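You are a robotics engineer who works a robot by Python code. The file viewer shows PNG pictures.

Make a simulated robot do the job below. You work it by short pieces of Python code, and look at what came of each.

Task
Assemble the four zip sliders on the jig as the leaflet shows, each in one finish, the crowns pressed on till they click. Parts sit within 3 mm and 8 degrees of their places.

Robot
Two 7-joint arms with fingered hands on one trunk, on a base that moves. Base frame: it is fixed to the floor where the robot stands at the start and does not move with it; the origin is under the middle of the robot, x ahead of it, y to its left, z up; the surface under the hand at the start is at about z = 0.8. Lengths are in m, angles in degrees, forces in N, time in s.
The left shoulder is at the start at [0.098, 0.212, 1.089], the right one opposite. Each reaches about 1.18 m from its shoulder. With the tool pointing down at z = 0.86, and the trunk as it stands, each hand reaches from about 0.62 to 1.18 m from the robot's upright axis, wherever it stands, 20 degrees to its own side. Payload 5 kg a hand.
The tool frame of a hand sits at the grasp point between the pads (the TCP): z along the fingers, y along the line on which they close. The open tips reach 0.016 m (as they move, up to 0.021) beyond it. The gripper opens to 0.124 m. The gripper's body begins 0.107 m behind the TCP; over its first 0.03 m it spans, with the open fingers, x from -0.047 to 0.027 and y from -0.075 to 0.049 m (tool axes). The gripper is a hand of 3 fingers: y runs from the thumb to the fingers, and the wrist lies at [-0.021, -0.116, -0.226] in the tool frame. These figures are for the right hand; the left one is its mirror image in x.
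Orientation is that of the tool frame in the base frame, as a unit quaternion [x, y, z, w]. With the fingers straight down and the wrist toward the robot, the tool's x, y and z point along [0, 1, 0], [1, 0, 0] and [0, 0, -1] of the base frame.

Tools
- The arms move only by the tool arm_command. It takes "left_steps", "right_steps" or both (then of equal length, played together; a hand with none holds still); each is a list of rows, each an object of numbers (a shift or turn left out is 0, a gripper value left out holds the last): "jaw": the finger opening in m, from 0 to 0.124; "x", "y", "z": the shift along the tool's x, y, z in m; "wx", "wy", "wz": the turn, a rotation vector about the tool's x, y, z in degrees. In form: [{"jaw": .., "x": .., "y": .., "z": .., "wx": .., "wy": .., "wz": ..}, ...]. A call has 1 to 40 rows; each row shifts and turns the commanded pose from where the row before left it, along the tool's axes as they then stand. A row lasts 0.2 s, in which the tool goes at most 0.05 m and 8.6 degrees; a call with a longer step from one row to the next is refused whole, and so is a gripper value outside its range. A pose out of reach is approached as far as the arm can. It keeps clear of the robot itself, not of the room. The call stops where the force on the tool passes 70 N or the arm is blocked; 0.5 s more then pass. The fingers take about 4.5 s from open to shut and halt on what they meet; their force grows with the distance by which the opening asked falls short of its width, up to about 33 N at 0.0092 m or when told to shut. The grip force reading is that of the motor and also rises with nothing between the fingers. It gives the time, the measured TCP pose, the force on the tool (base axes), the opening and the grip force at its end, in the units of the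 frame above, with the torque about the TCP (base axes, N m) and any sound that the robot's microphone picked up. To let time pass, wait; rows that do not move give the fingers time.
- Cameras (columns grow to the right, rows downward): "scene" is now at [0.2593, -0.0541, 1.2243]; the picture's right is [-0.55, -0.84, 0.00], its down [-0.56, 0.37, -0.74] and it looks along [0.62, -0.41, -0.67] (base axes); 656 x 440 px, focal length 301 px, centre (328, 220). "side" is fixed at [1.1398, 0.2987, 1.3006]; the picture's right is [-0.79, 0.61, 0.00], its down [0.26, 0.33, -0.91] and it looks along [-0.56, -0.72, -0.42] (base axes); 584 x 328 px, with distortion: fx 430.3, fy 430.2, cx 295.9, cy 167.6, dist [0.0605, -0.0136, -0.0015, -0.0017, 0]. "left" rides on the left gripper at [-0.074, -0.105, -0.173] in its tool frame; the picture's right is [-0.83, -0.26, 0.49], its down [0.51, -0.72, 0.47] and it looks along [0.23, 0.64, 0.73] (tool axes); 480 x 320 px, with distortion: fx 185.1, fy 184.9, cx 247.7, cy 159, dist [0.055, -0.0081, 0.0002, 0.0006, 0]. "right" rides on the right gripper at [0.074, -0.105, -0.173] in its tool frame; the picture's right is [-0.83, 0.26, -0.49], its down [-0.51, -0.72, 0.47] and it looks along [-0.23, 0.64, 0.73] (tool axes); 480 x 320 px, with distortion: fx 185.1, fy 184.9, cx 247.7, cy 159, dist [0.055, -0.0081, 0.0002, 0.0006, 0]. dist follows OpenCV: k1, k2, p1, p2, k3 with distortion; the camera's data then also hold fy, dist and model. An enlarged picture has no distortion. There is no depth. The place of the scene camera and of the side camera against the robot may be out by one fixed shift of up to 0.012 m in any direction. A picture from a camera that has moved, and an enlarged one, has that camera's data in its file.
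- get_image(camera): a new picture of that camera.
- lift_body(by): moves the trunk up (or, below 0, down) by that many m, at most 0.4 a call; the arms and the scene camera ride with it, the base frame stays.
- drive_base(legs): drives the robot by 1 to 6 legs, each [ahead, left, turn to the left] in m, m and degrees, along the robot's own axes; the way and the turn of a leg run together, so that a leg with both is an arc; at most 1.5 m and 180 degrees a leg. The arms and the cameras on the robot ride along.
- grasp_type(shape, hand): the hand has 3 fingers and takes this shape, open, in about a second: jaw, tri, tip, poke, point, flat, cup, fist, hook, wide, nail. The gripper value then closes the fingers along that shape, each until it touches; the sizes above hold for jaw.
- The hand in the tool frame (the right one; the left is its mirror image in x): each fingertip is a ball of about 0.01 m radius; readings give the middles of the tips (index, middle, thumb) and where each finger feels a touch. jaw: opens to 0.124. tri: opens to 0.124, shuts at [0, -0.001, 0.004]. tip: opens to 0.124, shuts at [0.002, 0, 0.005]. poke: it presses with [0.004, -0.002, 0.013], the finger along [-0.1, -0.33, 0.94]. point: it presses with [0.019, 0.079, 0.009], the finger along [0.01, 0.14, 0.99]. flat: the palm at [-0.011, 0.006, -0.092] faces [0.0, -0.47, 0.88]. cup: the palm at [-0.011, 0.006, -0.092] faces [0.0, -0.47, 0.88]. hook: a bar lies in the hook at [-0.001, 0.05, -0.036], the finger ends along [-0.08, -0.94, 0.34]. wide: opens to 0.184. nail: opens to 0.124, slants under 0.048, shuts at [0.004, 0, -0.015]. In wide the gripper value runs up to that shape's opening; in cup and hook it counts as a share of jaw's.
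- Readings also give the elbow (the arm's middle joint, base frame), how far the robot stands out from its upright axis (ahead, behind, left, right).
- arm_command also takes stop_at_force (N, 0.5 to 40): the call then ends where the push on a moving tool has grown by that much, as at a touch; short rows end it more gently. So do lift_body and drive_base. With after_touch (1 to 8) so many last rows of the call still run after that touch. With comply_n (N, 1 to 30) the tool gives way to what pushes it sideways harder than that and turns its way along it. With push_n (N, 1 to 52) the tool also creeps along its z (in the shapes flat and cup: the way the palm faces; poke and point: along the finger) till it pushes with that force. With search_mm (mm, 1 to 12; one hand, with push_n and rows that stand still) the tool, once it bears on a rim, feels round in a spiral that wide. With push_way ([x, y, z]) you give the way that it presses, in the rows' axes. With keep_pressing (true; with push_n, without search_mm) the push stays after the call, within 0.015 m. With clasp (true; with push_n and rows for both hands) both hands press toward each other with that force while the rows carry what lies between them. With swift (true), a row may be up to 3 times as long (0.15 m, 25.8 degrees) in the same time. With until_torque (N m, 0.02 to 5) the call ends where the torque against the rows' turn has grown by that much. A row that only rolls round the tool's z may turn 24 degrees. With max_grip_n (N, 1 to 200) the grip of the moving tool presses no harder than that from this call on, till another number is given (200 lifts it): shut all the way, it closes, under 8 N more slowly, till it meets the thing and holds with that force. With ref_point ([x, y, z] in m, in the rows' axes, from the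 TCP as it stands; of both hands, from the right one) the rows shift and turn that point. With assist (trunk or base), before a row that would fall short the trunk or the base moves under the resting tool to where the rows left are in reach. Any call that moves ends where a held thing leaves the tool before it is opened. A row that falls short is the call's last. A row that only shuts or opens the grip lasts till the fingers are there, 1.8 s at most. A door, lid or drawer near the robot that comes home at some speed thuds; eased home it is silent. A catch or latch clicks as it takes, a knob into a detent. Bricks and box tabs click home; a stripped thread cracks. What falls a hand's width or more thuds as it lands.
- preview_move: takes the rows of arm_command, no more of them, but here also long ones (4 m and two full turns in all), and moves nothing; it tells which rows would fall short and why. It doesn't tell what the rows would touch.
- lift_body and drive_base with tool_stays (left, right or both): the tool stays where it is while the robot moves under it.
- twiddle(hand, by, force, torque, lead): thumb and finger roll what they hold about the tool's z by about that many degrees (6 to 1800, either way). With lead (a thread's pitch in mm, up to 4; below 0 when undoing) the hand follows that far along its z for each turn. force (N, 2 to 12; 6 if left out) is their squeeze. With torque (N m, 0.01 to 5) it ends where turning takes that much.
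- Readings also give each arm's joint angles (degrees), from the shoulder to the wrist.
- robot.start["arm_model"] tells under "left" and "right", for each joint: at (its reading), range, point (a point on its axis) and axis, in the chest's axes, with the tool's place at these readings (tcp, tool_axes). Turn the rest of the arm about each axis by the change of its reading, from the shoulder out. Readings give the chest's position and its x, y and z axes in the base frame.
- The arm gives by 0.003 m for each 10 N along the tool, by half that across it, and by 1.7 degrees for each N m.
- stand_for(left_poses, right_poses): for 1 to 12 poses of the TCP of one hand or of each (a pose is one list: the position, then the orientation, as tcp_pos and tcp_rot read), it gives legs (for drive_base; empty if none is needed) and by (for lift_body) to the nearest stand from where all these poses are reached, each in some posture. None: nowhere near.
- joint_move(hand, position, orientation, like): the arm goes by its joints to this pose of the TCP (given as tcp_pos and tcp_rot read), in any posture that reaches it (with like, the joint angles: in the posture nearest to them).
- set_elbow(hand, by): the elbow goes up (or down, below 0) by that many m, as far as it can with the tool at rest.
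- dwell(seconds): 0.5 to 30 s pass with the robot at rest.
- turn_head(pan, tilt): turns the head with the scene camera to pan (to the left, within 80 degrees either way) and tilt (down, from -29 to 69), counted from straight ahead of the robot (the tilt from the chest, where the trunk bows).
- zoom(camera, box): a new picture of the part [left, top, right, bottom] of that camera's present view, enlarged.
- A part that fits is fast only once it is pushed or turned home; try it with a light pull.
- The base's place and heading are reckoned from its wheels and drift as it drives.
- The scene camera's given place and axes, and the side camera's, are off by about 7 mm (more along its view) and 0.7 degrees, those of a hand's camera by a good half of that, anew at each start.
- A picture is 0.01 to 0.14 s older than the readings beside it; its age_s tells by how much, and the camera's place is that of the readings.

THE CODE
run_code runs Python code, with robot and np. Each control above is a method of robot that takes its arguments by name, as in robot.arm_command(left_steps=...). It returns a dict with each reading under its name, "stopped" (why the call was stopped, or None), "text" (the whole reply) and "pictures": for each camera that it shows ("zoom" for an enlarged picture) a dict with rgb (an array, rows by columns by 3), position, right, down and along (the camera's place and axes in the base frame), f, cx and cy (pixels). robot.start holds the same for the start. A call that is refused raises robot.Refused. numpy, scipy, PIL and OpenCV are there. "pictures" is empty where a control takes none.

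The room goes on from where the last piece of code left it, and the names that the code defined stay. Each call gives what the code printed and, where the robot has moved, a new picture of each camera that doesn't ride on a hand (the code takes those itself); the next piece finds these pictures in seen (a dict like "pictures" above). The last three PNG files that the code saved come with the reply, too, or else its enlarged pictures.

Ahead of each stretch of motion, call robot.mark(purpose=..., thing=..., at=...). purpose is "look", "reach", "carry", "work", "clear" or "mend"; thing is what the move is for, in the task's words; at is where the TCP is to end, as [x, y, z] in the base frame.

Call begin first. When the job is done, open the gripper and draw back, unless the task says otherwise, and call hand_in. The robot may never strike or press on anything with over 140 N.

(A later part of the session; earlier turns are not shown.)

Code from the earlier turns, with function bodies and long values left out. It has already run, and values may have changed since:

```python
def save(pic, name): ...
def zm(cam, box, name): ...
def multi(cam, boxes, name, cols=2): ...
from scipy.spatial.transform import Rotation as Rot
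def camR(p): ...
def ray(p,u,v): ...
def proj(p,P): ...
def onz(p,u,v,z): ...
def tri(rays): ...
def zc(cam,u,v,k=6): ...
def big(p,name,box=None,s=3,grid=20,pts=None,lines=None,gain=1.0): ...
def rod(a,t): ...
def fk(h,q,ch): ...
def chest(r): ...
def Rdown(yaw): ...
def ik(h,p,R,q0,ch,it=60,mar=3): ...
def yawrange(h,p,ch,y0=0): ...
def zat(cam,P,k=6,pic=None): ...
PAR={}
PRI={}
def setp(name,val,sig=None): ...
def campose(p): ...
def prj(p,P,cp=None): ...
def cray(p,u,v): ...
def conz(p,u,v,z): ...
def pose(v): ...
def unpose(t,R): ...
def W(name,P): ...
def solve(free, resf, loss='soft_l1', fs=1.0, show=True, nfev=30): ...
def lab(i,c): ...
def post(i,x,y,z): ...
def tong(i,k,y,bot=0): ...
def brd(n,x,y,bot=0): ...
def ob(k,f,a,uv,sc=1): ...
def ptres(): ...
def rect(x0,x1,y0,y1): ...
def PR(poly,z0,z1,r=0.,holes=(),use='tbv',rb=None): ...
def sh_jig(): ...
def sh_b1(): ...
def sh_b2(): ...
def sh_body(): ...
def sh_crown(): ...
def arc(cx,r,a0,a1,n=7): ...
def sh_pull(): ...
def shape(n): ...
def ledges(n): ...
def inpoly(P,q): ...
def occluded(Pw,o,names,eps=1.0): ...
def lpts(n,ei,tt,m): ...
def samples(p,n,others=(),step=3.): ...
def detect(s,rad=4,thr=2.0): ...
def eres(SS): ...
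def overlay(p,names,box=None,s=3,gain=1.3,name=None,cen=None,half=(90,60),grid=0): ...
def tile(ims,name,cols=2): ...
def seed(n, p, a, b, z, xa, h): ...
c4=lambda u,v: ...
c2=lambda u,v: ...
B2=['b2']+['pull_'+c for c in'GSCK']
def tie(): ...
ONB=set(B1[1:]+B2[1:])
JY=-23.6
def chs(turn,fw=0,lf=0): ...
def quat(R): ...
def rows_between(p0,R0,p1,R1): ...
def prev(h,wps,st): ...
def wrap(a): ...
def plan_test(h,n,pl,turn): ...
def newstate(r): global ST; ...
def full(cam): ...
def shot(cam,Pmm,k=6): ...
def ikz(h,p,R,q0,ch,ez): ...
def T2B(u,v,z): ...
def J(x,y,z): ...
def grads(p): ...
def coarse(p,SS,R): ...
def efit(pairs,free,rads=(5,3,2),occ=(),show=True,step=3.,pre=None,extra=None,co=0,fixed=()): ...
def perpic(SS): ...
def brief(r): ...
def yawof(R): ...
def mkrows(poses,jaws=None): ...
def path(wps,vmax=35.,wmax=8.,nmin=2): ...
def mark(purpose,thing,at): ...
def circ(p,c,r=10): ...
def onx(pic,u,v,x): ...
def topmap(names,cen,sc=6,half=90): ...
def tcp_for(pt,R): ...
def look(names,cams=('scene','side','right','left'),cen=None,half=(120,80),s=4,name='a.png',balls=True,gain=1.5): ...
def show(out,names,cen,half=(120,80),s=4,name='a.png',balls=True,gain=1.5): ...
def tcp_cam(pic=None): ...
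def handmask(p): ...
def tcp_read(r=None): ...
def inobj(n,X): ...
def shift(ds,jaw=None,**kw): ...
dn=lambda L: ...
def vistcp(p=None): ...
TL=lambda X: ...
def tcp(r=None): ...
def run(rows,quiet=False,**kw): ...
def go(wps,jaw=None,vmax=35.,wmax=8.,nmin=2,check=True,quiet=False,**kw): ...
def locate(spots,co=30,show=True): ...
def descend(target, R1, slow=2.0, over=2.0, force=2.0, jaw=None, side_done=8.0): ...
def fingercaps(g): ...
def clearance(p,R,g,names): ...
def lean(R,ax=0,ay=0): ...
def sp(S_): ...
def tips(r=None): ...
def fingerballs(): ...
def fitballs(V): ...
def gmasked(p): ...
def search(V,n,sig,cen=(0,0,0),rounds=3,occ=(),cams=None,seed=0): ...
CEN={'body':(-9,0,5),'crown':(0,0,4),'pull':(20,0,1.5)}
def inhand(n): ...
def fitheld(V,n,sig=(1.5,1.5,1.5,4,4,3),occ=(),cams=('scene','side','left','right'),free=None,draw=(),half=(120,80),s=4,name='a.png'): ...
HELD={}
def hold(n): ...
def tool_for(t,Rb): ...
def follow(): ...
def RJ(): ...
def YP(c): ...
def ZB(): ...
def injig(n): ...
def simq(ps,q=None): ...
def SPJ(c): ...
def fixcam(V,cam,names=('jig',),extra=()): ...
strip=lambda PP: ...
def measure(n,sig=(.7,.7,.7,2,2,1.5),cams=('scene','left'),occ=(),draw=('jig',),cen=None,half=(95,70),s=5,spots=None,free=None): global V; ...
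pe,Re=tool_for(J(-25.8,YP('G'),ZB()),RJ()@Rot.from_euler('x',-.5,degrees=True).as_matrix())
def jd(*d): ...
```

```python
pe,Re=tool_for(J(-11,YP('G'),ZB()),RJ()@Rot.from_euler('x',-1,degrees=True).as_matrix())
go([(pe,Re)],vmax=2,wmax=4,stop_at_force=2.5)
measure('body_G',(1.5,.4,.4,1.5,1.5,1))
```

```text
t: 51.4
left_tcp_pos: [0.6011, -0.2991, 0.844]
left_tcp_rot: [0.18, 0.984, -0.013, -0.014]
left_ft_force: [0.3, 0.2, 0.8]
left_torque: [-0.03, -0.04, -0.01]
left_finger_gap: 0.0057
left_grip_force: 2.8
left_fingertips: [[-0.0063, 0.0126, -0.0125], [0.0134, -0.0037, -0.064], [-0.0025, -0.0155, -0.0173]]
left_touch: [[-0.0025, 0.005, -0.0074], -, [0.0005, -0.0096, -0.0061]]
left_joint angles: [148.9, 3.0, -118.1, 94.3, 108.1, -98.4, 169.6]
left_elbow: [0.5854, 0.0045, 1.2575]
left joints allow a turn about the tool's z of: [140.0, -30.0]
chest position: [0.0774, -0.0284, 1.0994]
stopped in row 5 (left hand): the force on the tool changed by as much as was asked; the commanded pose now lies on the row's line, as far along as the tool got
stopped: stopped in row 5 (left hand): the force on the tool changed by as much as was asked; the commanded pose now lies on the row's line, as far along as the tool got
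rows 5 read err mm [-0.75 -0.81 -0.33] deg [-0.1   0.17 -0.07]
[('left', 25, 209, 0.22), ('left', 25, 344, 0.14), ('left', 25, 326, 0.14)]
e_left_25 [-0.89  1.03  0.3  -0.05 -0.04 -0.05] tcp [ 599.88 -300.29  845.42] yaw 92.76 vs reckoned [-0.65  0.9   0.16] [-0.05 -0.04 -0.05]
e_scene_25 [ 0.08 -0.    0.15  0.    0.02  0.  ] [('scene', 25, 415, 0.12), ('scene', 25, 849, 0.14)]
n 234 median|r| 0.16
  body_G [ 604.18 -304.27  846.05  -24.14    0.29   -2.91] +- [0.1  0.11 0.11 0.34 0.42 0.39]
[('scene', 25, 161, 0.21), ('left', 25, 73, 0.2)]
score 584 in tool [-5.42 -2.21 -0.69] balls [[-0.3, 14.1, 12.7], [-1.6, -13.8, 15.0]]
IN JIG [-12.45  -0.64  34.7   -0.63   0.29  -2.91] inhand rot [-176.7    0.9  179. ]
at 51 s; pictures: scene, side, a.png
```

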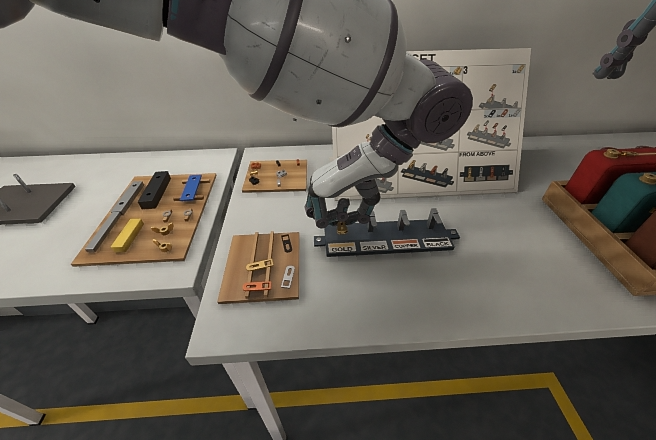

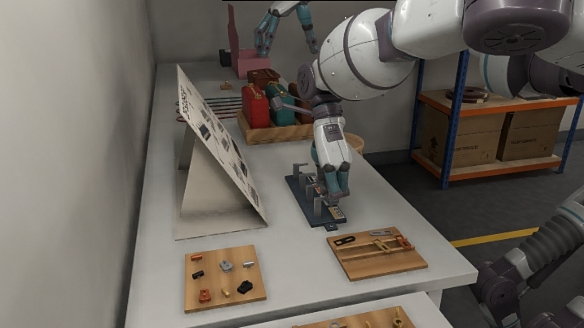

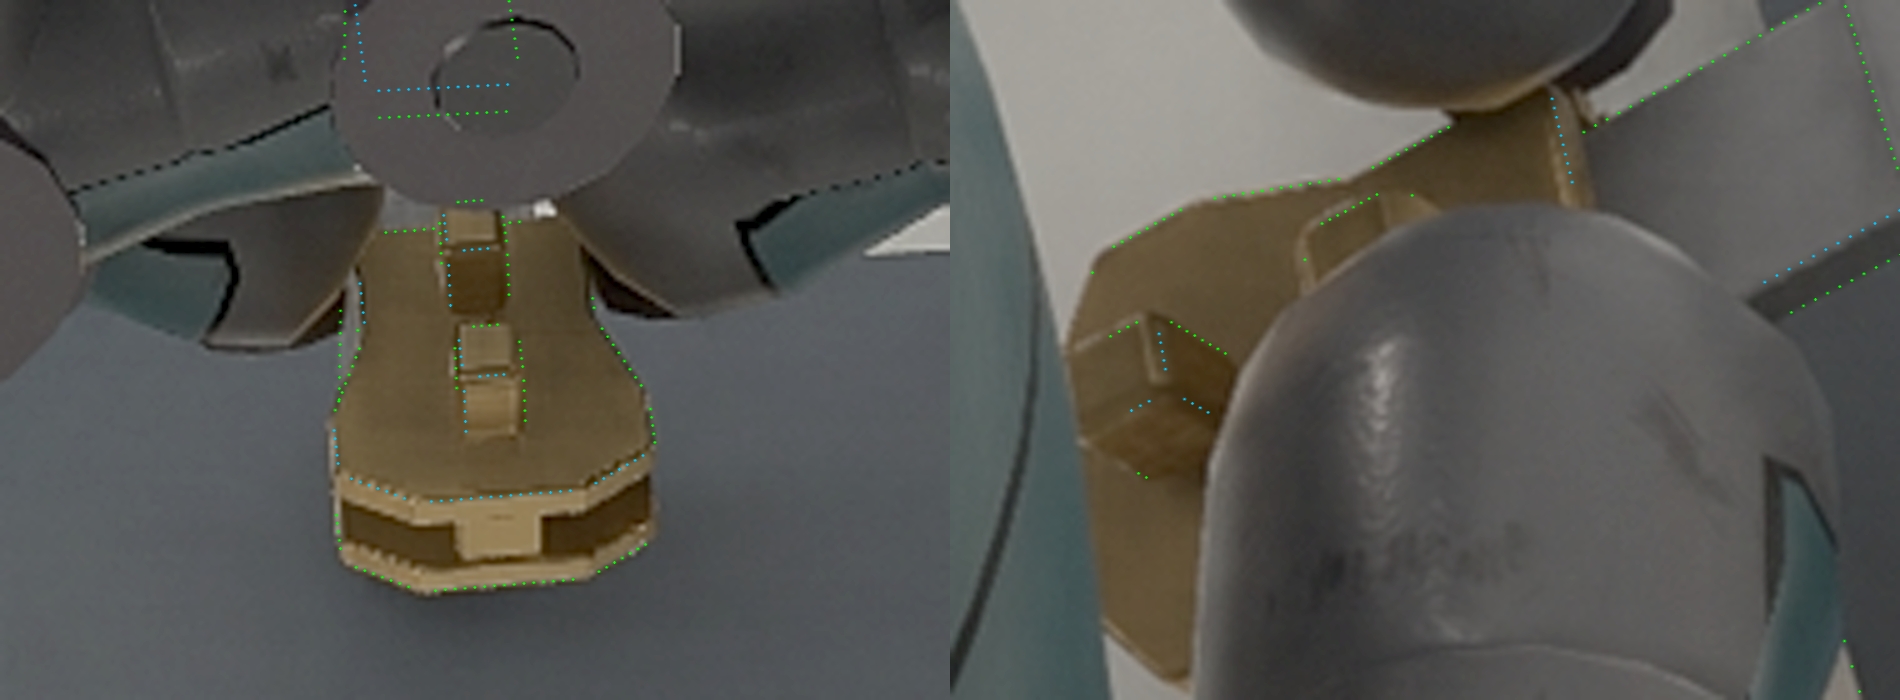

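```python
r=shift([jd(1.4,.55,.1)]+[jd(1.4,0,0)]*2+[jd(1,0,0)]*3,stop_at_force=4)
measure('body_G',(1.5,.4,.4,1.5,1.5,1))
```

```text
t: 53.1
left_tcp_pos: [0.6079, -0.3027, 0.8447]
left_tcp_rot: [0.18, 0.983, -0.014, -0.014]
left_ft_force: [-0.5, 0.7, 0.3]
left_torque: [0.02, 0.01, 0.01]
left_finger_gap: 0.0066
left_grip_force: 2.4
left_fingertips: [[-0.006, 0.0121, -0.0139], [0.0134, -0.0037, -0.064], [-0.0023, -0.017, -0.0174]]
left_touch: [[0.0001, 0.005, -0.0066], -, [0.0017, -0.0091, -0.0057]]
left_joint angles: [148.6, 2.9, -118.2, 93.2, 107.7, -98.6, 168.7]
left_elbow: [0.5867, 0.006, 1.2552]
left joints allow a turn about the tool's z of: [140.0, -30.0]
chest position: [0.0774, -0.0285, 1.0994]
stopped: None
[('left', 26, 163, 0.22), ('left', 26, 327, 0.16), ('left', 26, 344, 0.13)]
e_left_26 [ 0.03  1.5  -0.41 -0.07  0.02 -0.02] tcp [ 606.54 -302.83  845.19] yaw 92.72 vs reckoned [-0.16 -0.17 -0.33] [-0.01  0.02 -0.05]
e_scene_26 [-0.02 -0.13  0.04  0.02  0.01  0.01] [('scene', 26, 427, 0.13), ('scene', 26, 872, 0.14)]
n 249 median|r| 0.23
  body_G [ 608.51 -305.79  845.94  -25.91    0.46   -1.54] +- [0.11 0.1  0.1  0.31 0.46 0.4 ]
[('scene', 26, 183, 0.32), ('left', 26, 66, 0.26)]
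score 592 in tool [-2.89 -2.09 -0.75] balls [[2.3, 14.2, 12.8], [1.1, -13.7, 15.4]]
IN JIG [-7.87 -0.31 34.59 -2.4   0.46 -1.54] inhand rot [-175.     0.7 -179.5]
at 53 s; pictures: scene, side, a.png
```

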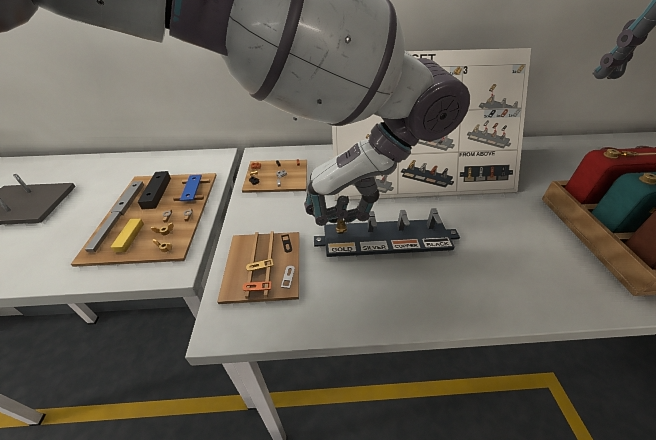

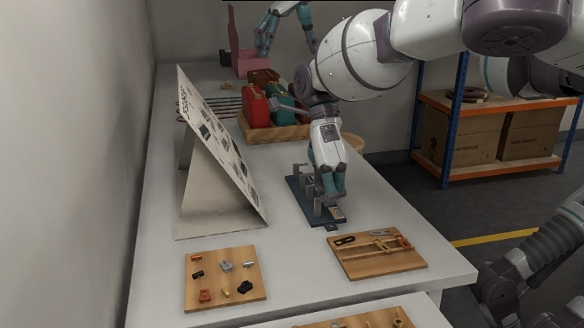

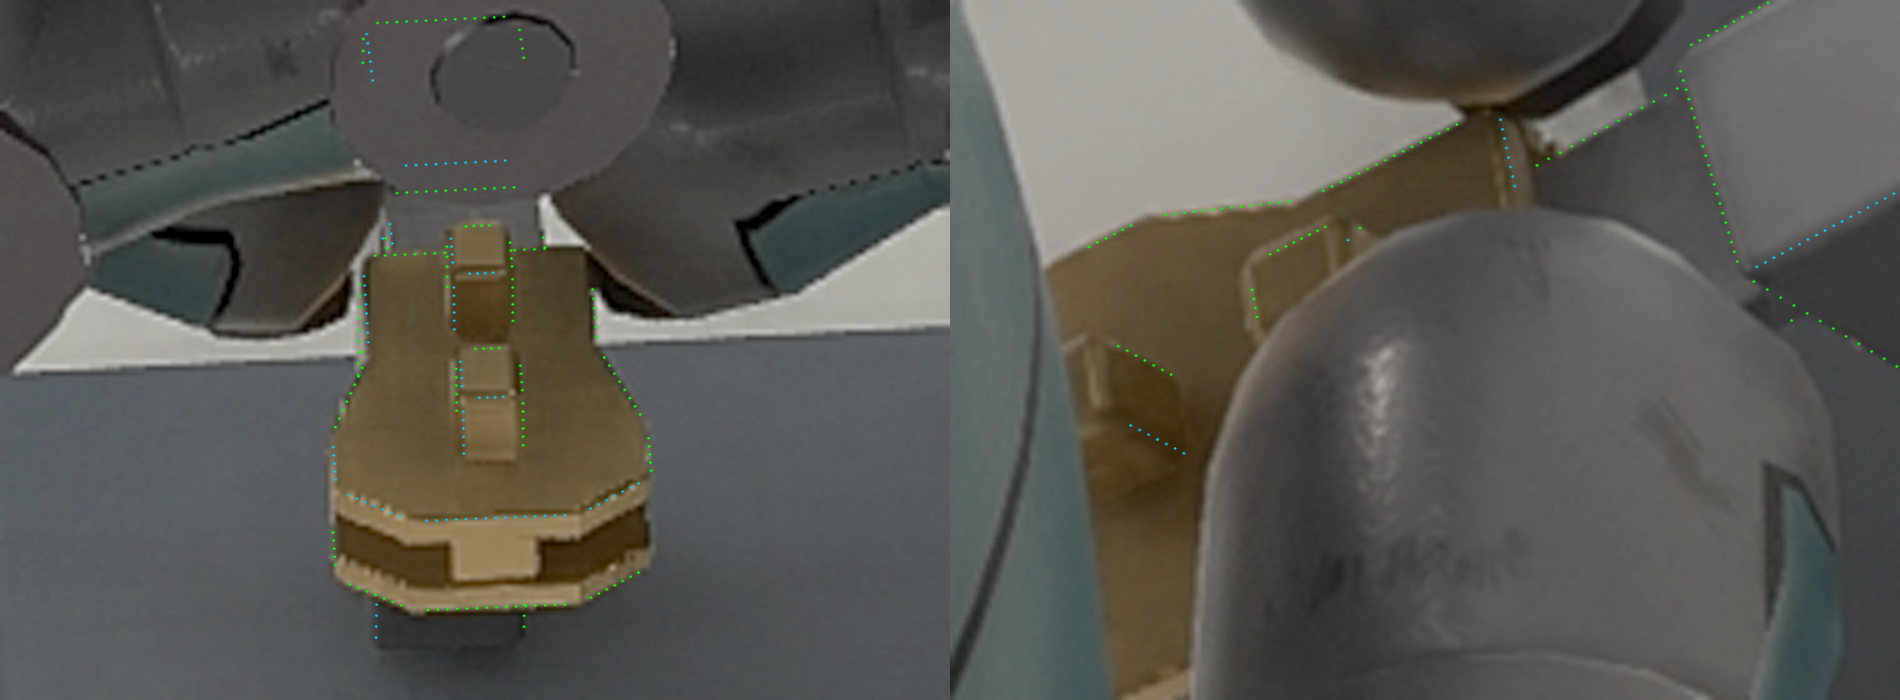

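```python
pL=zc('scene',486,172);f=full('right');pR=zc('right',212,150)
tile([big(pL,None,(160,140,500,290),5,20,gain=1.6),big(pR,None,(60,20,400,300),3,20,gain=1.8)],'a.png',1)
```

```text
at 53 s; pictures: a.png
```

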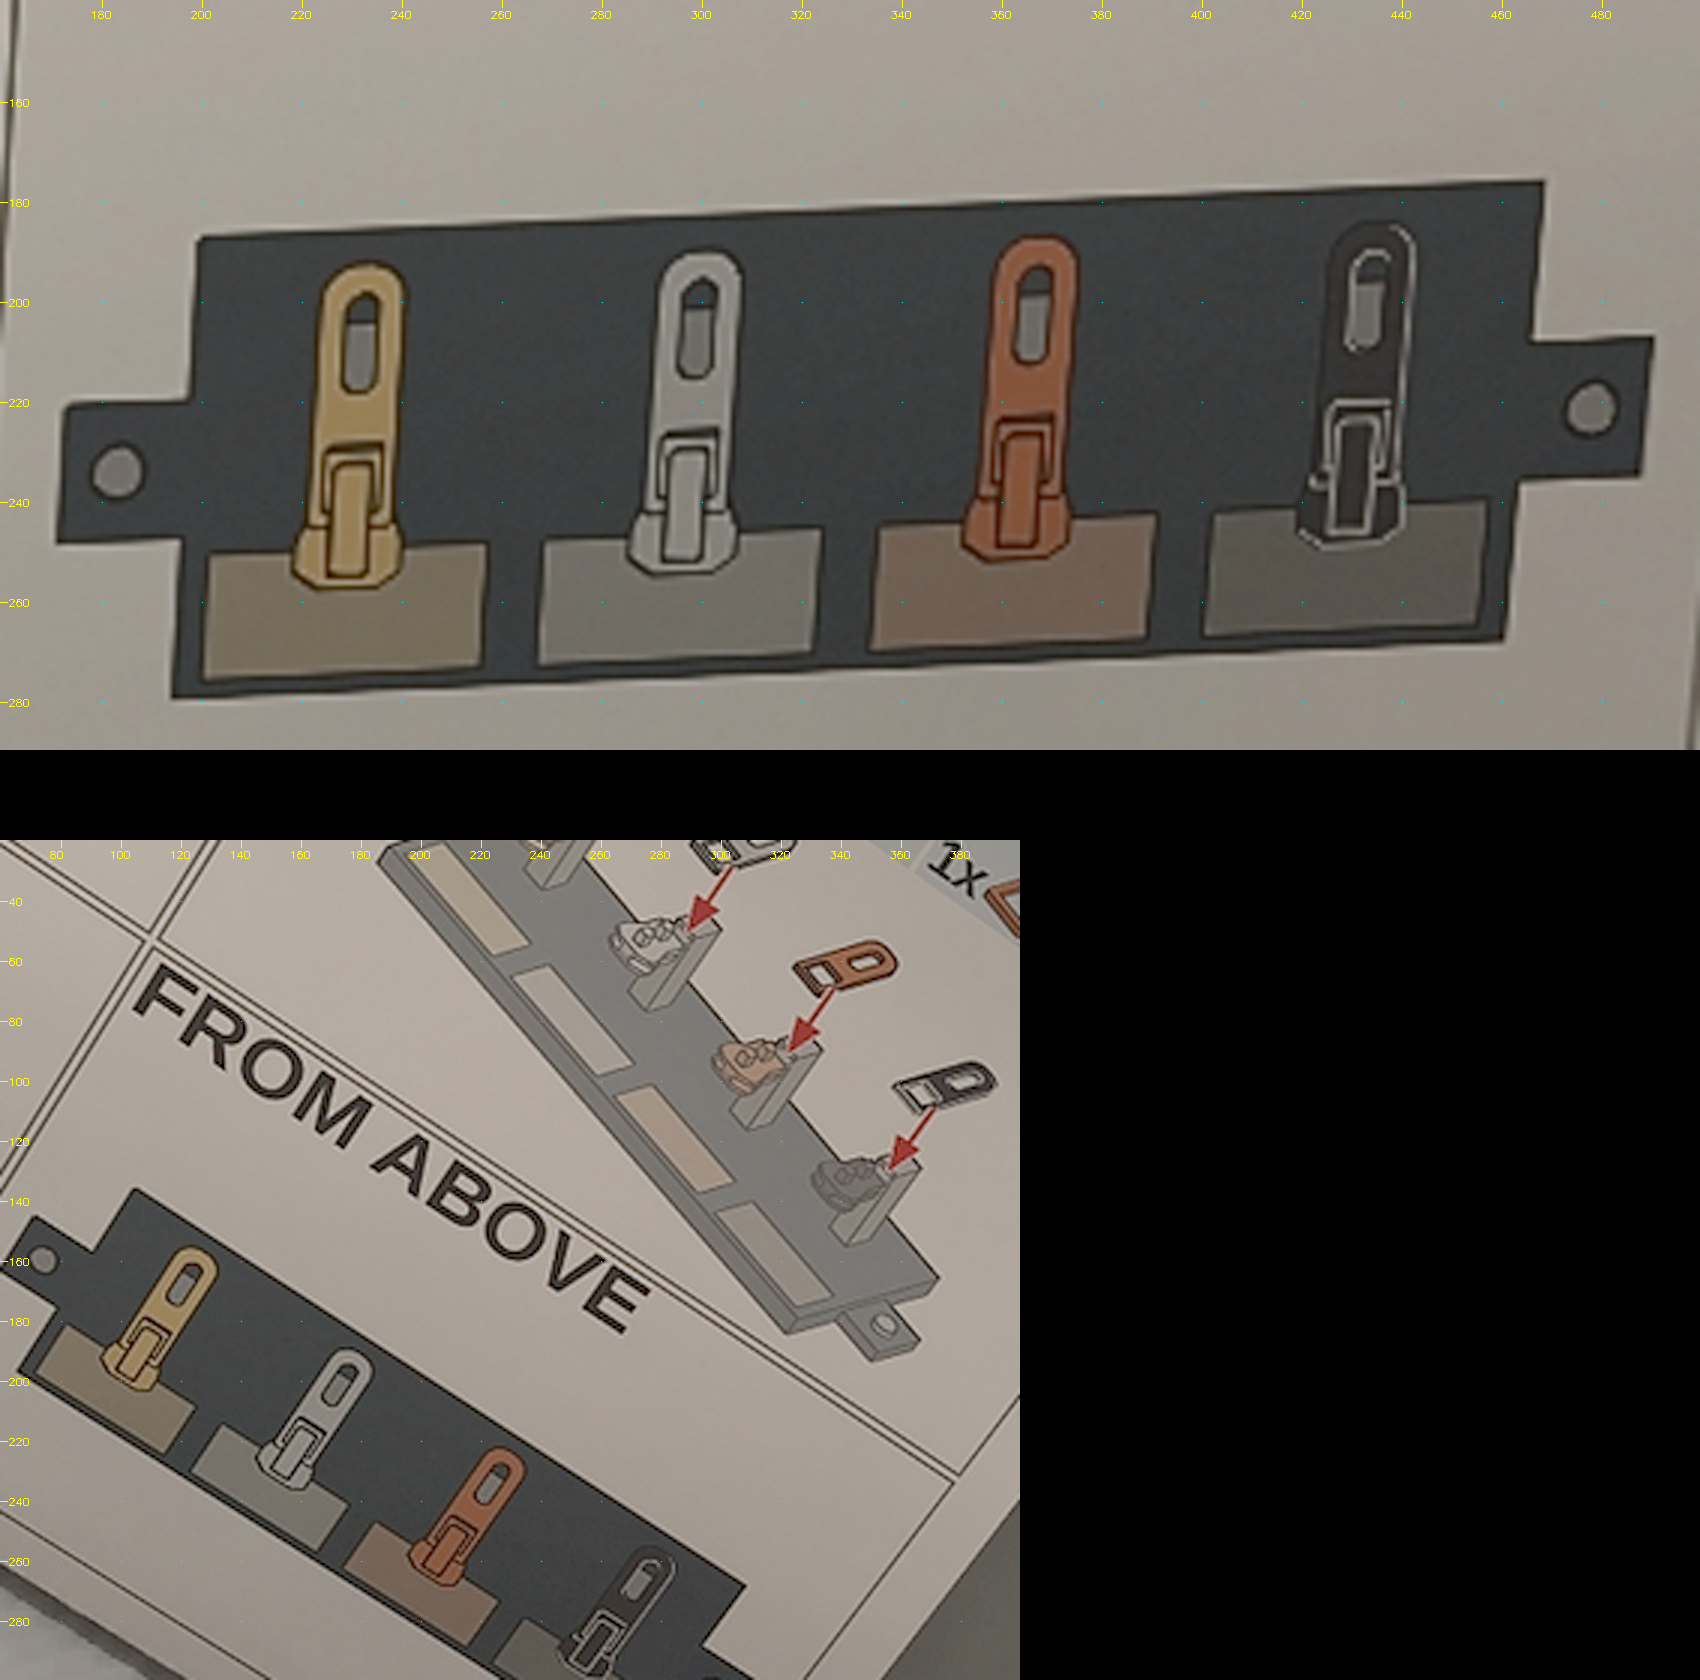

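```python
def fingercaps(g):
    return [((-2.8,-(g/2+10.8),-16),(2,-(g/2+36),-24.4),10.9,12.7),((-5,g/2+9.4,-14.8),(-2,g/2+30,-19.7),9.6,10.5)]
BP=np.array([-3.9,-1.0,-15.3])  # pinch point between the pads, tool frame
q=shape('pull_G')[0];gx,gy=np.meshgrid(np.arange(0,46,.1),np.arange(-7.5,7.5,.1));G=np.c_[gx.ravel(),gy.ravel()];ins=inpoly(q['poly'],G)&~inpoly(q['holes'][0],G)&~inpoly(q['holes'][1],G);print('com',G[ins].mean(0))
for n in('pull_G','pull_C'):
  print(n,[round(float(inobj('b2',W(n,[x,0,0]))[1]),1) for x in(20,22,24,26)],PAR['rail'])
  for yw in(0,4,8,12,17):
    best=max((min(clearance(W(n,[x,0,2.9+.9])-Rdown(yw+JY)@BP,Rdown(yw+JY),g,['b2']).get('b2',9) for g in(23,13)),x) for x in np.arange(18,28,.5))
    print(' ',yw,best,clearance(W(n,[best[1],0,3.8])-Rdown(yw+JY)@BP,Rdown(yw+JY),23,[m for m in B2[1:] if m!=n]))
```

```text
com [23.7719 -0.    ]
pull_G [-0.5, 1.4, 3.4, 5.3] [ 16.9788 -13.0061   5.7856   7.9575 145.6712]
  0 (0.8, np.float64(21.5)) {'pull_C': -5.4}
  4 (1.0, np.float64(22.0)) {'pull_C': -5.4}
  8 (-0.6, np.float64(21.5)) {'pull_C': -5.5}
  12 (-2.0, np.float64(21.5)) {'pull_C': -5.4}
  17 (-3.4, np.float64(21.5)) {'pull_C': -5.3}
pull_C [-0.6, 1.4, 3.4, 5.4] [ 16.9788 -13.0061   5.7856   7.9575 145.6712]
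  0 (1.3, np.float64(22.0)) {'pull_G': -6.4}
  4 (1.1, np.float64(21.5)) {'pull_G': -6.3}
  8 (-0.4, np.float64(21.0)) {'pull_G': -6.5}
  12 (-1.8, np.float64(21.0)) {'pull_G': -6.5}
  17 (-3.1, np.float64(20.5)) {'pull_G': -6.2}
at 53 s; pictures: none, as the robot has not moved
```

```python
NP=np.array([-3.9,-1.6,-5.8])  # middle between the nail edges, tool frame
for yw,ln in((8,0),(11,0),(11,2),(14,2)):
    R1=lean(Rdown(yw+JY),ln);p1=W('pull_G',[21.3,0,-.8])-R1@NP;print(yw,ln,[clearance(p1,R1,g,['b2','pull_C','pull_K','pull_S']) for g in(21,12)])
R1=lean(Rdown(11+JY),2);p1=W('pull_G',[21.3,0,-.8])-R1@NP;p,R=tcp()
mark('clear','gold slider body',p+[0,0,25])
r=run([dict(jaw=0.021)],quiet=True);HELD.clear()
mark('reach','gold pull',p1)
wps=[(p+jd(-1,0,16),R),(p+jd(-20,25,30),Rdown(75+JY)),(p1+jd(8,-25,45),Rdown(25+JY)),(p1+[0,0,13],R1)]
print([(np.round(q),np.round(e,2)) for q,e,ok in simq(path(wps))[-1:]])
go(wps)
def SP2(): return [(W('b2',[x,y,0]),3.5,[m for m in B2 if m in ONB or m=='b2']) for x,y in((-35,-20),(35,-30))]+[(J(-20,70,20),4,['jig'])]
_=locate(SP2());V=look(B2,cams=('scene','side','left'),half=(160,107),s=3);print(inobj('pull_G',tips()),tcp()[0]-p1)
def fitfixed(names,cams=('scene','side'),sig=(1,.5,.3,2,2,2),name='b.png',half=(110,80),s=4,occ=(),srch=True):
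    VV={};c=np.mean([W(n,CEN[n.split('_')[0]]) for n in names],0)
    for k in cams:
        VV[k]=shot(k,c);VV[k]['balls']=fingerballs()
        if k=='left':handmask(VV[k])
        else:fixcam(VV,k)
    for n in names:
        o=['jig']+[m for m in list(names)+list(occ) if m!=n]
        if srch:search(VV,n,sig,CEN[n.split('_')[0]],occ=o)
        PRI[n]=(PAR[n].copy(),np.array([1,1,1,3,3,3.]));SS=efit([(VV[k],[n]) for k in VV],{n:None},(2,1.5),occ=o,step=2,show=False);del PRI[n];perpic(SS);print(n,'IN JIG',np.round(injig(n),2))
    show(VV,list(names)+list(occ),c,half,s,name,balls=False);return VV
_=fitfixed(['body_G'])
```

```text
8 0 [{'b2': 2.3, 'pull_C': -0.3}, {'b2': 2.8, 'pull_C': 0.8}]
11 0 [{'b2': 1.6, 'pull_C': -0.3}, {'b2': 2.2, 'pull_C': 0.8}]
11 2 [{'b2': 1.6, 'pull_C': 1.0}, {'b2': 2.0, 'pull_C': 2.1}]
14 2 [{'b2': 0.8, 'pull_C': 1.0}, {'b2': 1.3, 'pull_C': 2.1}]
[(array([ 157.,   35., -129.,  133.,   58.,  -68.,  113.]), array([0.43, 0.49, 1.28]))]
t: 57.2
left_tcp_pos: [0.6088, -0.1415, 0.824]
left_tcp_rot: [0.781, 0.625, -0.008, -0.014]
left_ft_force: [0.4, -0.8, 0.0]
left_torque: [0.02, -0.02, -0.01]
left_finger_gap: 0.0207
left_grip_force: 0.1
left_fingertips: [[-0.005, 0.0209, -0.0139], [0.0131, -0.0038, -0.0566], [-0.0035, -0.0203, -0.0161]]
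left_joint angles: [147.6, 39.5, -118.6, 133.1, 56.5, -76.1, 107.7]
left_elbow: [0.6073, 0.3032, 1.2158]
left joints allow a turn about the tool's z of: [260.0, -80.0]
chest position: [0.0775, -0.0286, 1.0992]
stopped: None
rows 12 read err mm [-0.45 -1.4   1.57] deg [ 0.08 -0.29 -0.13]
[('left', 28, 770, 0.56), ('left', 28, 599, 0.32), ('left', 28, 419, 0.13)]
e_left_28 [1.48 0.77 0.09 0.16 0.05 0.1 ] tcp [ 609.3  -142.    824.91] yaw 10.97 vs reckoned [0.79 0.08 1.7 ] [ 0.25 -0.24 -0.03]
[[ 19.8248 -23.3019  22.3547]
 [ 38.2463  -0.7318  64.8035]
 [ 23.0148  17.4101  24.662 ]] [ 0.7893  0.078  14.6978]
e_scene_28 [ 0.1   0.07 -0.08 -0.    0.01 -0.  ] [('scene', 28, 569, 0.15)]
e_side_28 [ 0.2   0.43 -0.27 -0.01  0.02  0.01] [('side', 28, 858, 0.21)]
[('scene', 28, 182, 0.44), ('side', 28, 150, 0.34)]
body_G IN JIG [-8.15 -0.55 34.49 -4.24  0.07 -0.51]
at 57 s; pictures: scene, side, a.png, b.png
```

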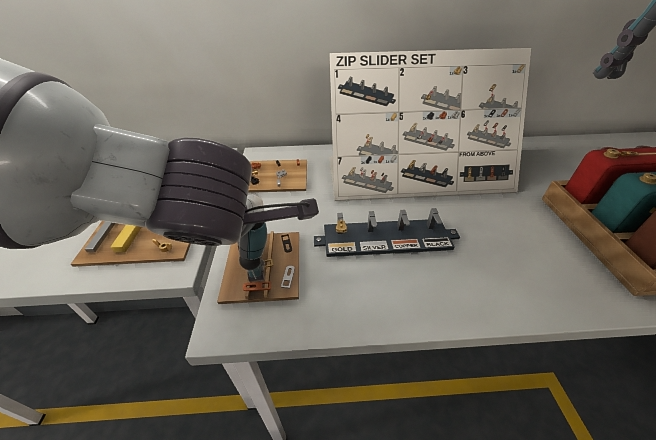

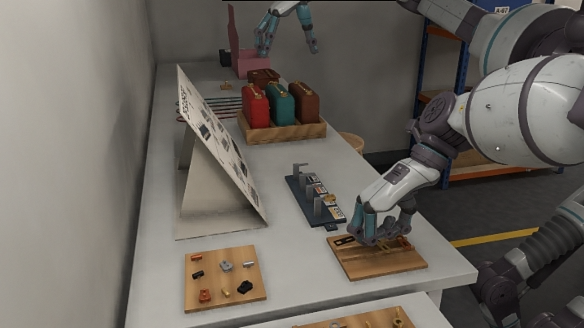

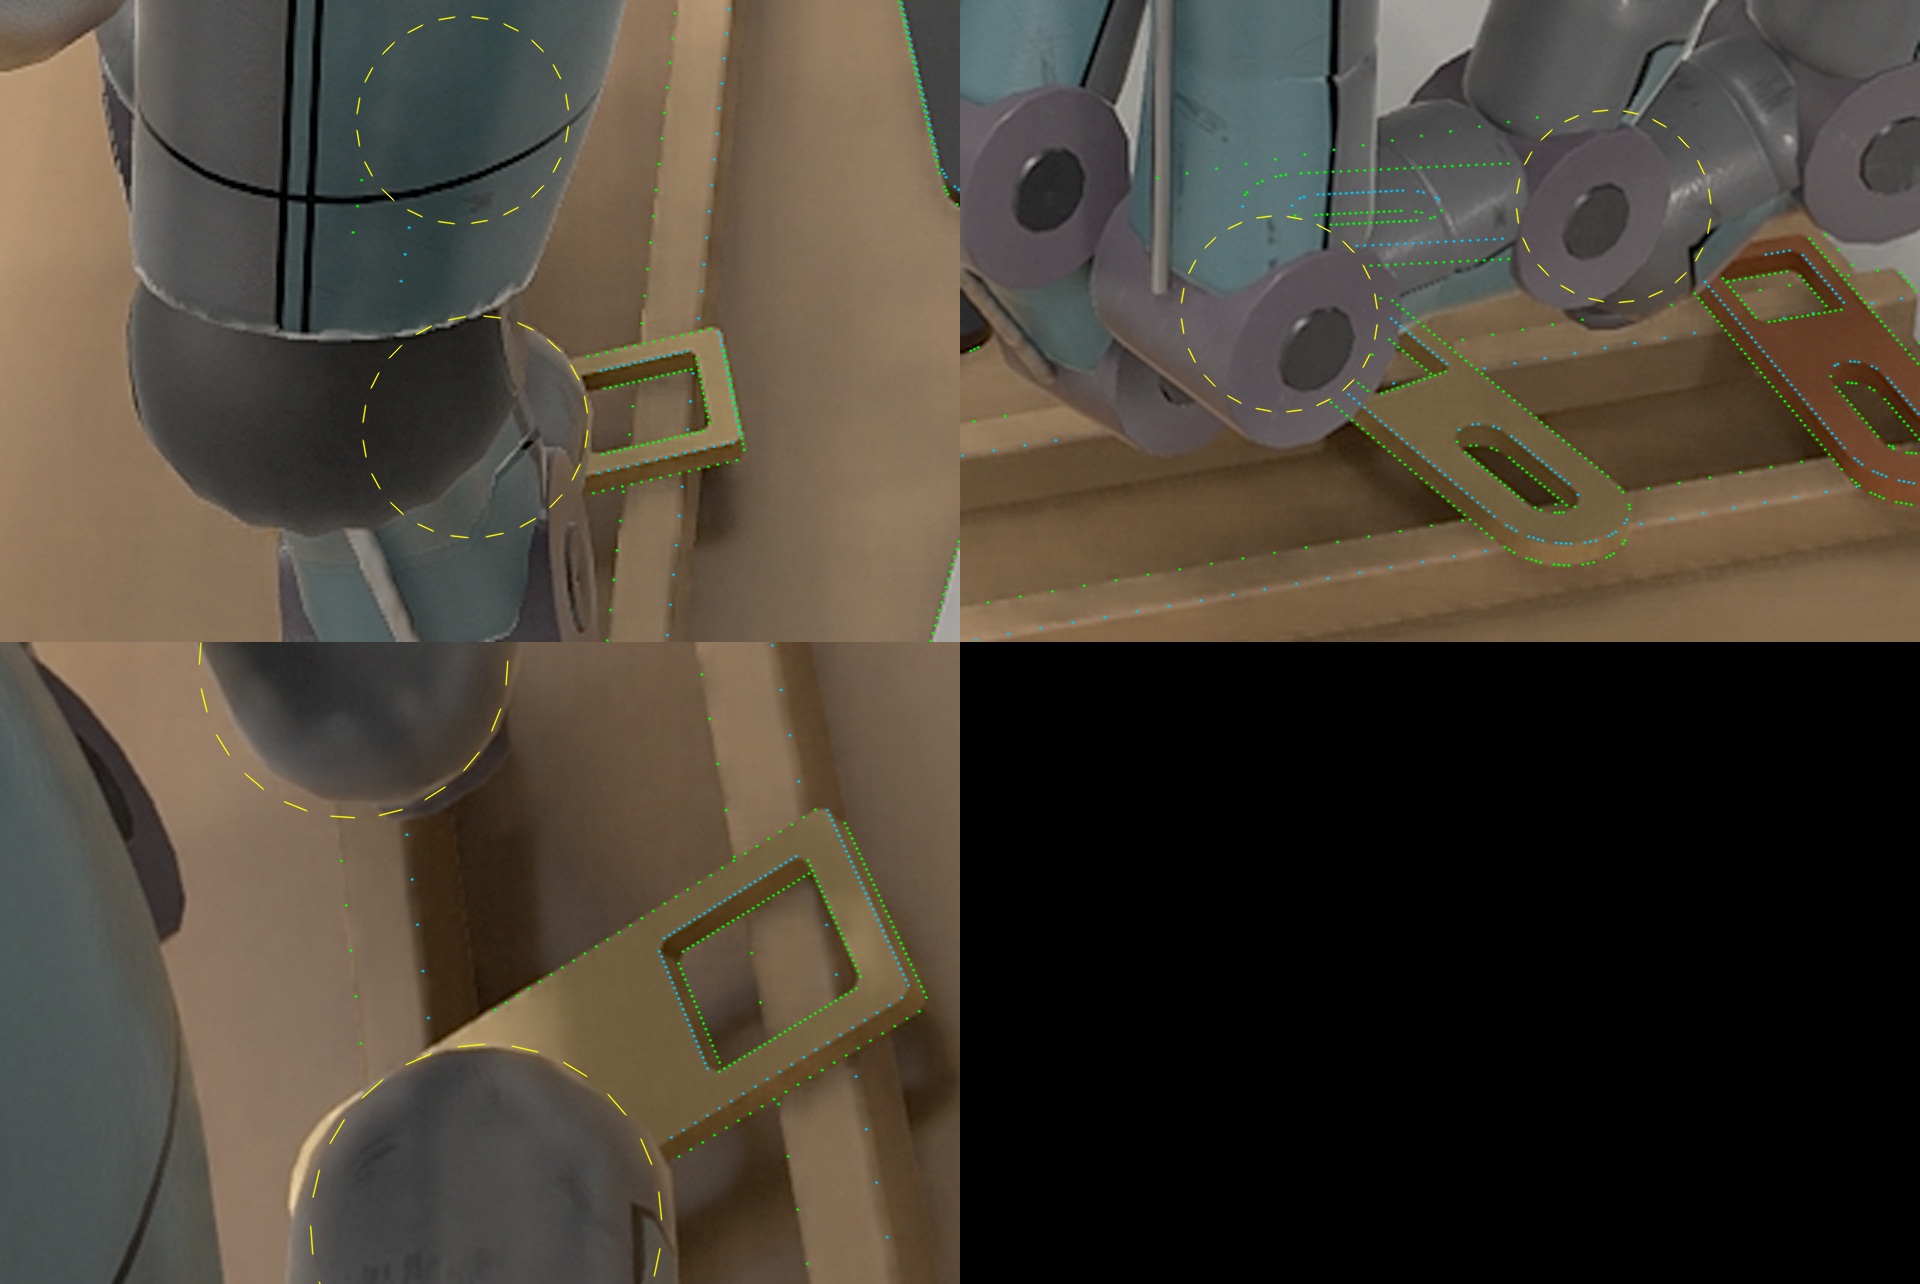

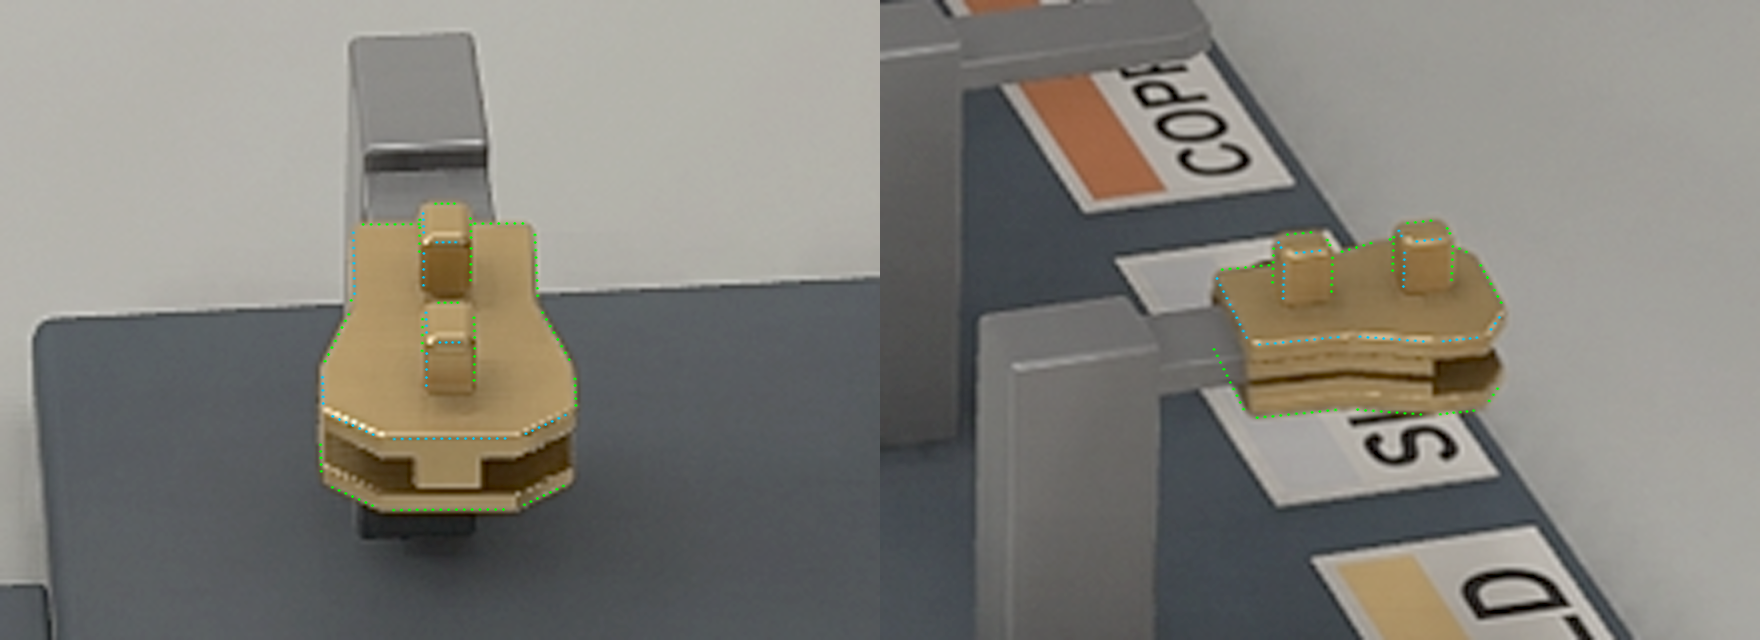

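```python
NP=np.array([-3.9,-0.5,-5.8]);p1=W('pull_G',[21.3,0,-.8])-R1@NP
mark('reach','gold pull',p1)
go([(p1+[0,0,7],R1),(p1,R1)],vmax=4,quiet=True,stop_at_force=4)
r=run([dict(jaw=0.0),dict(jaw=0.0)],max_grip_n=5)
ONB.discard('pull_G');_=locate(SP2());print(tcp()[0]-p1)
V=look(['pull_G'],cams=('scene','side','left'));fitheld(V,'pull_G',(1,1,.7,4,4,3),cams=('scene','side','left'),half=(160,107),s=3)
```

```text
rows 5 read err mm [-0.61 -1.44 -0.67] deg [-0.4   0.1   0.02]
t: 60.0
left_tcp_pos: [0.6076, -0.1423, 0.8093]
left_tcp_rot: [0.779, 0.627, -0.014, -0.011]
left_ft_force: [-0.4, 0.2, 1.1]
left_mean force: [-0.05, 0.05, 1.01]
left_torque: [0.01, 0.06, -0.01]
left_finger_gap: 0.0078
left_grip_force: 4.8
left_fingertips: [[-0.0065, 0.0123, -0.0152], [0.0126, -0.0054, -0.0637], [-0.0026, -0.0156, -0.0171]]
left_touch: [[-0.0045, 0.0049, -0.0101], -, [-0.002, -0.0087, -0.0076]]
left_joint angles: [146.7, 39.2, -119.9, 133.1, 54.6, -75.2, 109.3]
left_elbow: [0.6096, 0.3007, 1.2075]
left joints allow a turn about the tool's z of: [60.0, -70.0]
chest position: [0.0776, -0.0278, 1.0992]
stopped: None
[('left', 30, 564, 0.6), ('left', 30, 444, 0.33), ('left', 30, 407, 0.13)]
e_left_30 [1.3  0.45 1.01 0.11 0.07 0.08] tcp [ 607.24 -142.02  810.4 ] yaw 11.18 vs reckoned [-0.2  -0.18  0.14] [-0.22  0.08  0.19]
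[-0.1959 -0.184   0.1442]
n 622 median|r| 0.16
  pull_G [ 598.87 -165.9   816.8    72.8    -0.34    0.04] +- [0.08 0.02 0.11 0.14 0.19 0.31]
[('scene', 30, 148, 0.25), ('side', 30, 131, 0.26), ('left', 30, 343, 0.32)]
score 1572 in tool [-25.15  -3.27  -6.18] balls [[20.4, -14.2, 7.0], [21.8, 13.8, 9.7]]
at 60 s; pictures: scene, side, a.png
```

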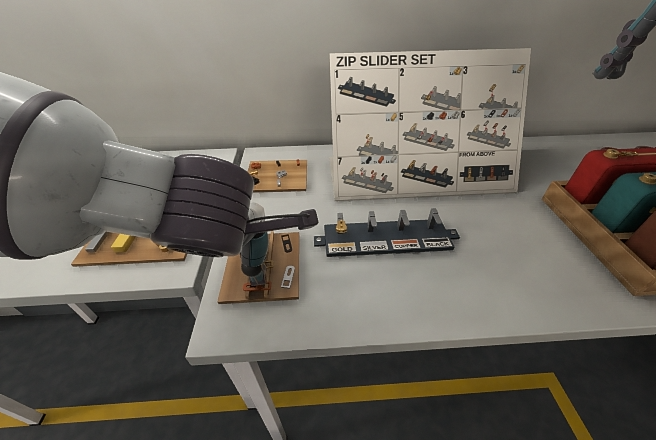

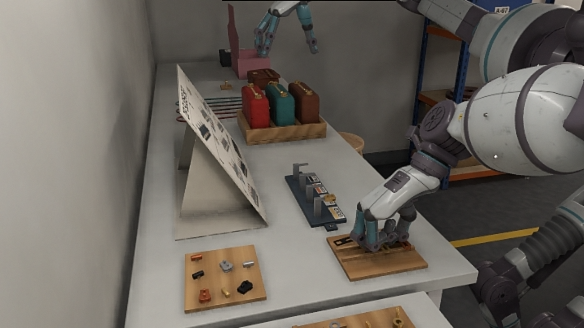

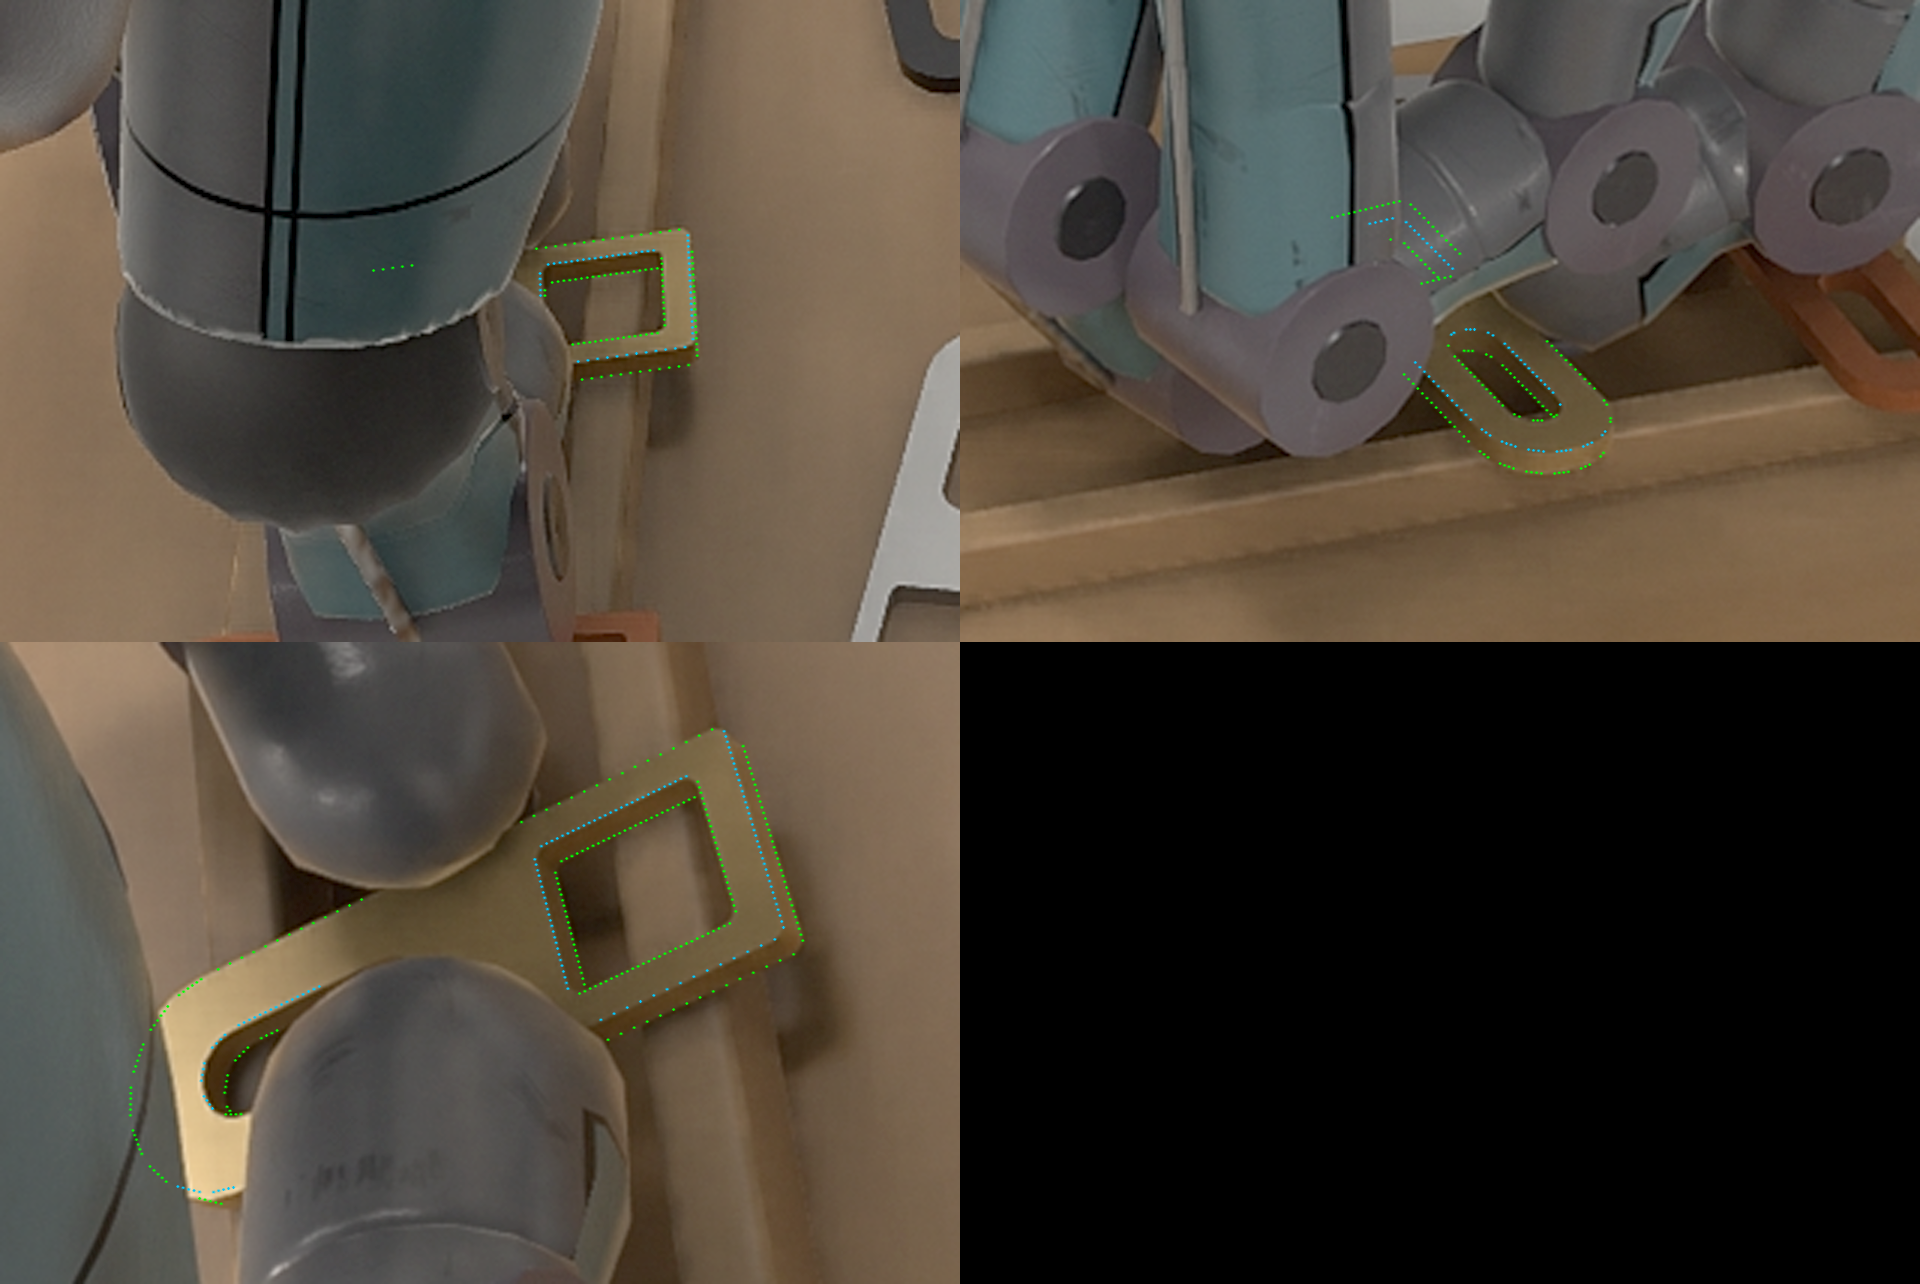

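```python
hold('pull_G');mark('carry','gold pull',J(3,90,37))
r=shift([[0,0,3],[0,0,7],[0,0,6]])
def check(n,spots,sig=(1,1,1,4,4,3),cams=('scene','side','left'),half=(120,80),s=3):
    global V
    locate(spots);follow();V=look([n],cams=cams);fitheld(V,n,sig,cams=cams,half=half,s=s);hold(n);print('inhand rot',np.round(Rot.from_matrix(HELD['R']).as_euler('ZYX',degrees=True),1))
check('pull_G',SP2(),half=(130,90))
```

```text
t: 61.0
left_tcp_pos: [0.6075, -0.1414, 0.8237]
left_tcp_rot: [0.779, 0.627, -0.014, -0.01]
left_ft_force: [-0.3, 0.5, 0.5]
left_torque: [0.02, -0.02, -0.01]
left_finger_gap: 0.0073
left_grip_force: 5.5
left_fingertips: [[-0.0065, 0.0123, -0.0152], [0.0124, -0.0024, -0.0688], [-0.0026, -0.0156, -0.0171]]
left_touch: [[-0.0043, 0.0047, -0.0091], -, [-0.0012, -0.0083, -0.0077]]
left_joint angles: [147.8, 39.7, -118.8, 133.4, 56.4, -75.6, 108.2]
left_elbow: [0.6063, 0.3027, 1.2152]
left joints allow a turn about the tool's z of: [260.0, -80.0]
chest position: [0.0777, -0.0278, 1.0992]
stopped: None
[('left', 31, 620, 0.66), ('left', 31, 436, 0.3), ('left', 31, 440, 0.16)]
e_left_31 [ 1.51  0.04  0.54  0.08 -0.02  0.01] tcp [ 607.48 -141.37  825.41] yaw 11.18 vs reckoned [ 0.24  0.65 -0.99] [-0.08 -0.07  0.  ]
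n 617 median|r| 0.17
  pull_G [ 598.82 -164.89  828.76   72.3    -7.45   -0.24] +- [0.07 0.03 0.1  0.13 0.18 0.27]
[('scene', 31, 142, 0.21), ('side', 31, 130, 0.4), ('left', 31, 345, 0.27)]
score 1584 in tool [-24.85  -3.52  -3.11] balls [[21.3, -13.7, 8.7], [22.7, 13.9, 10.2]]
inhand rot [  5.    7.9 177.8]
at 61 s; pictures: scene, side, a.png
```

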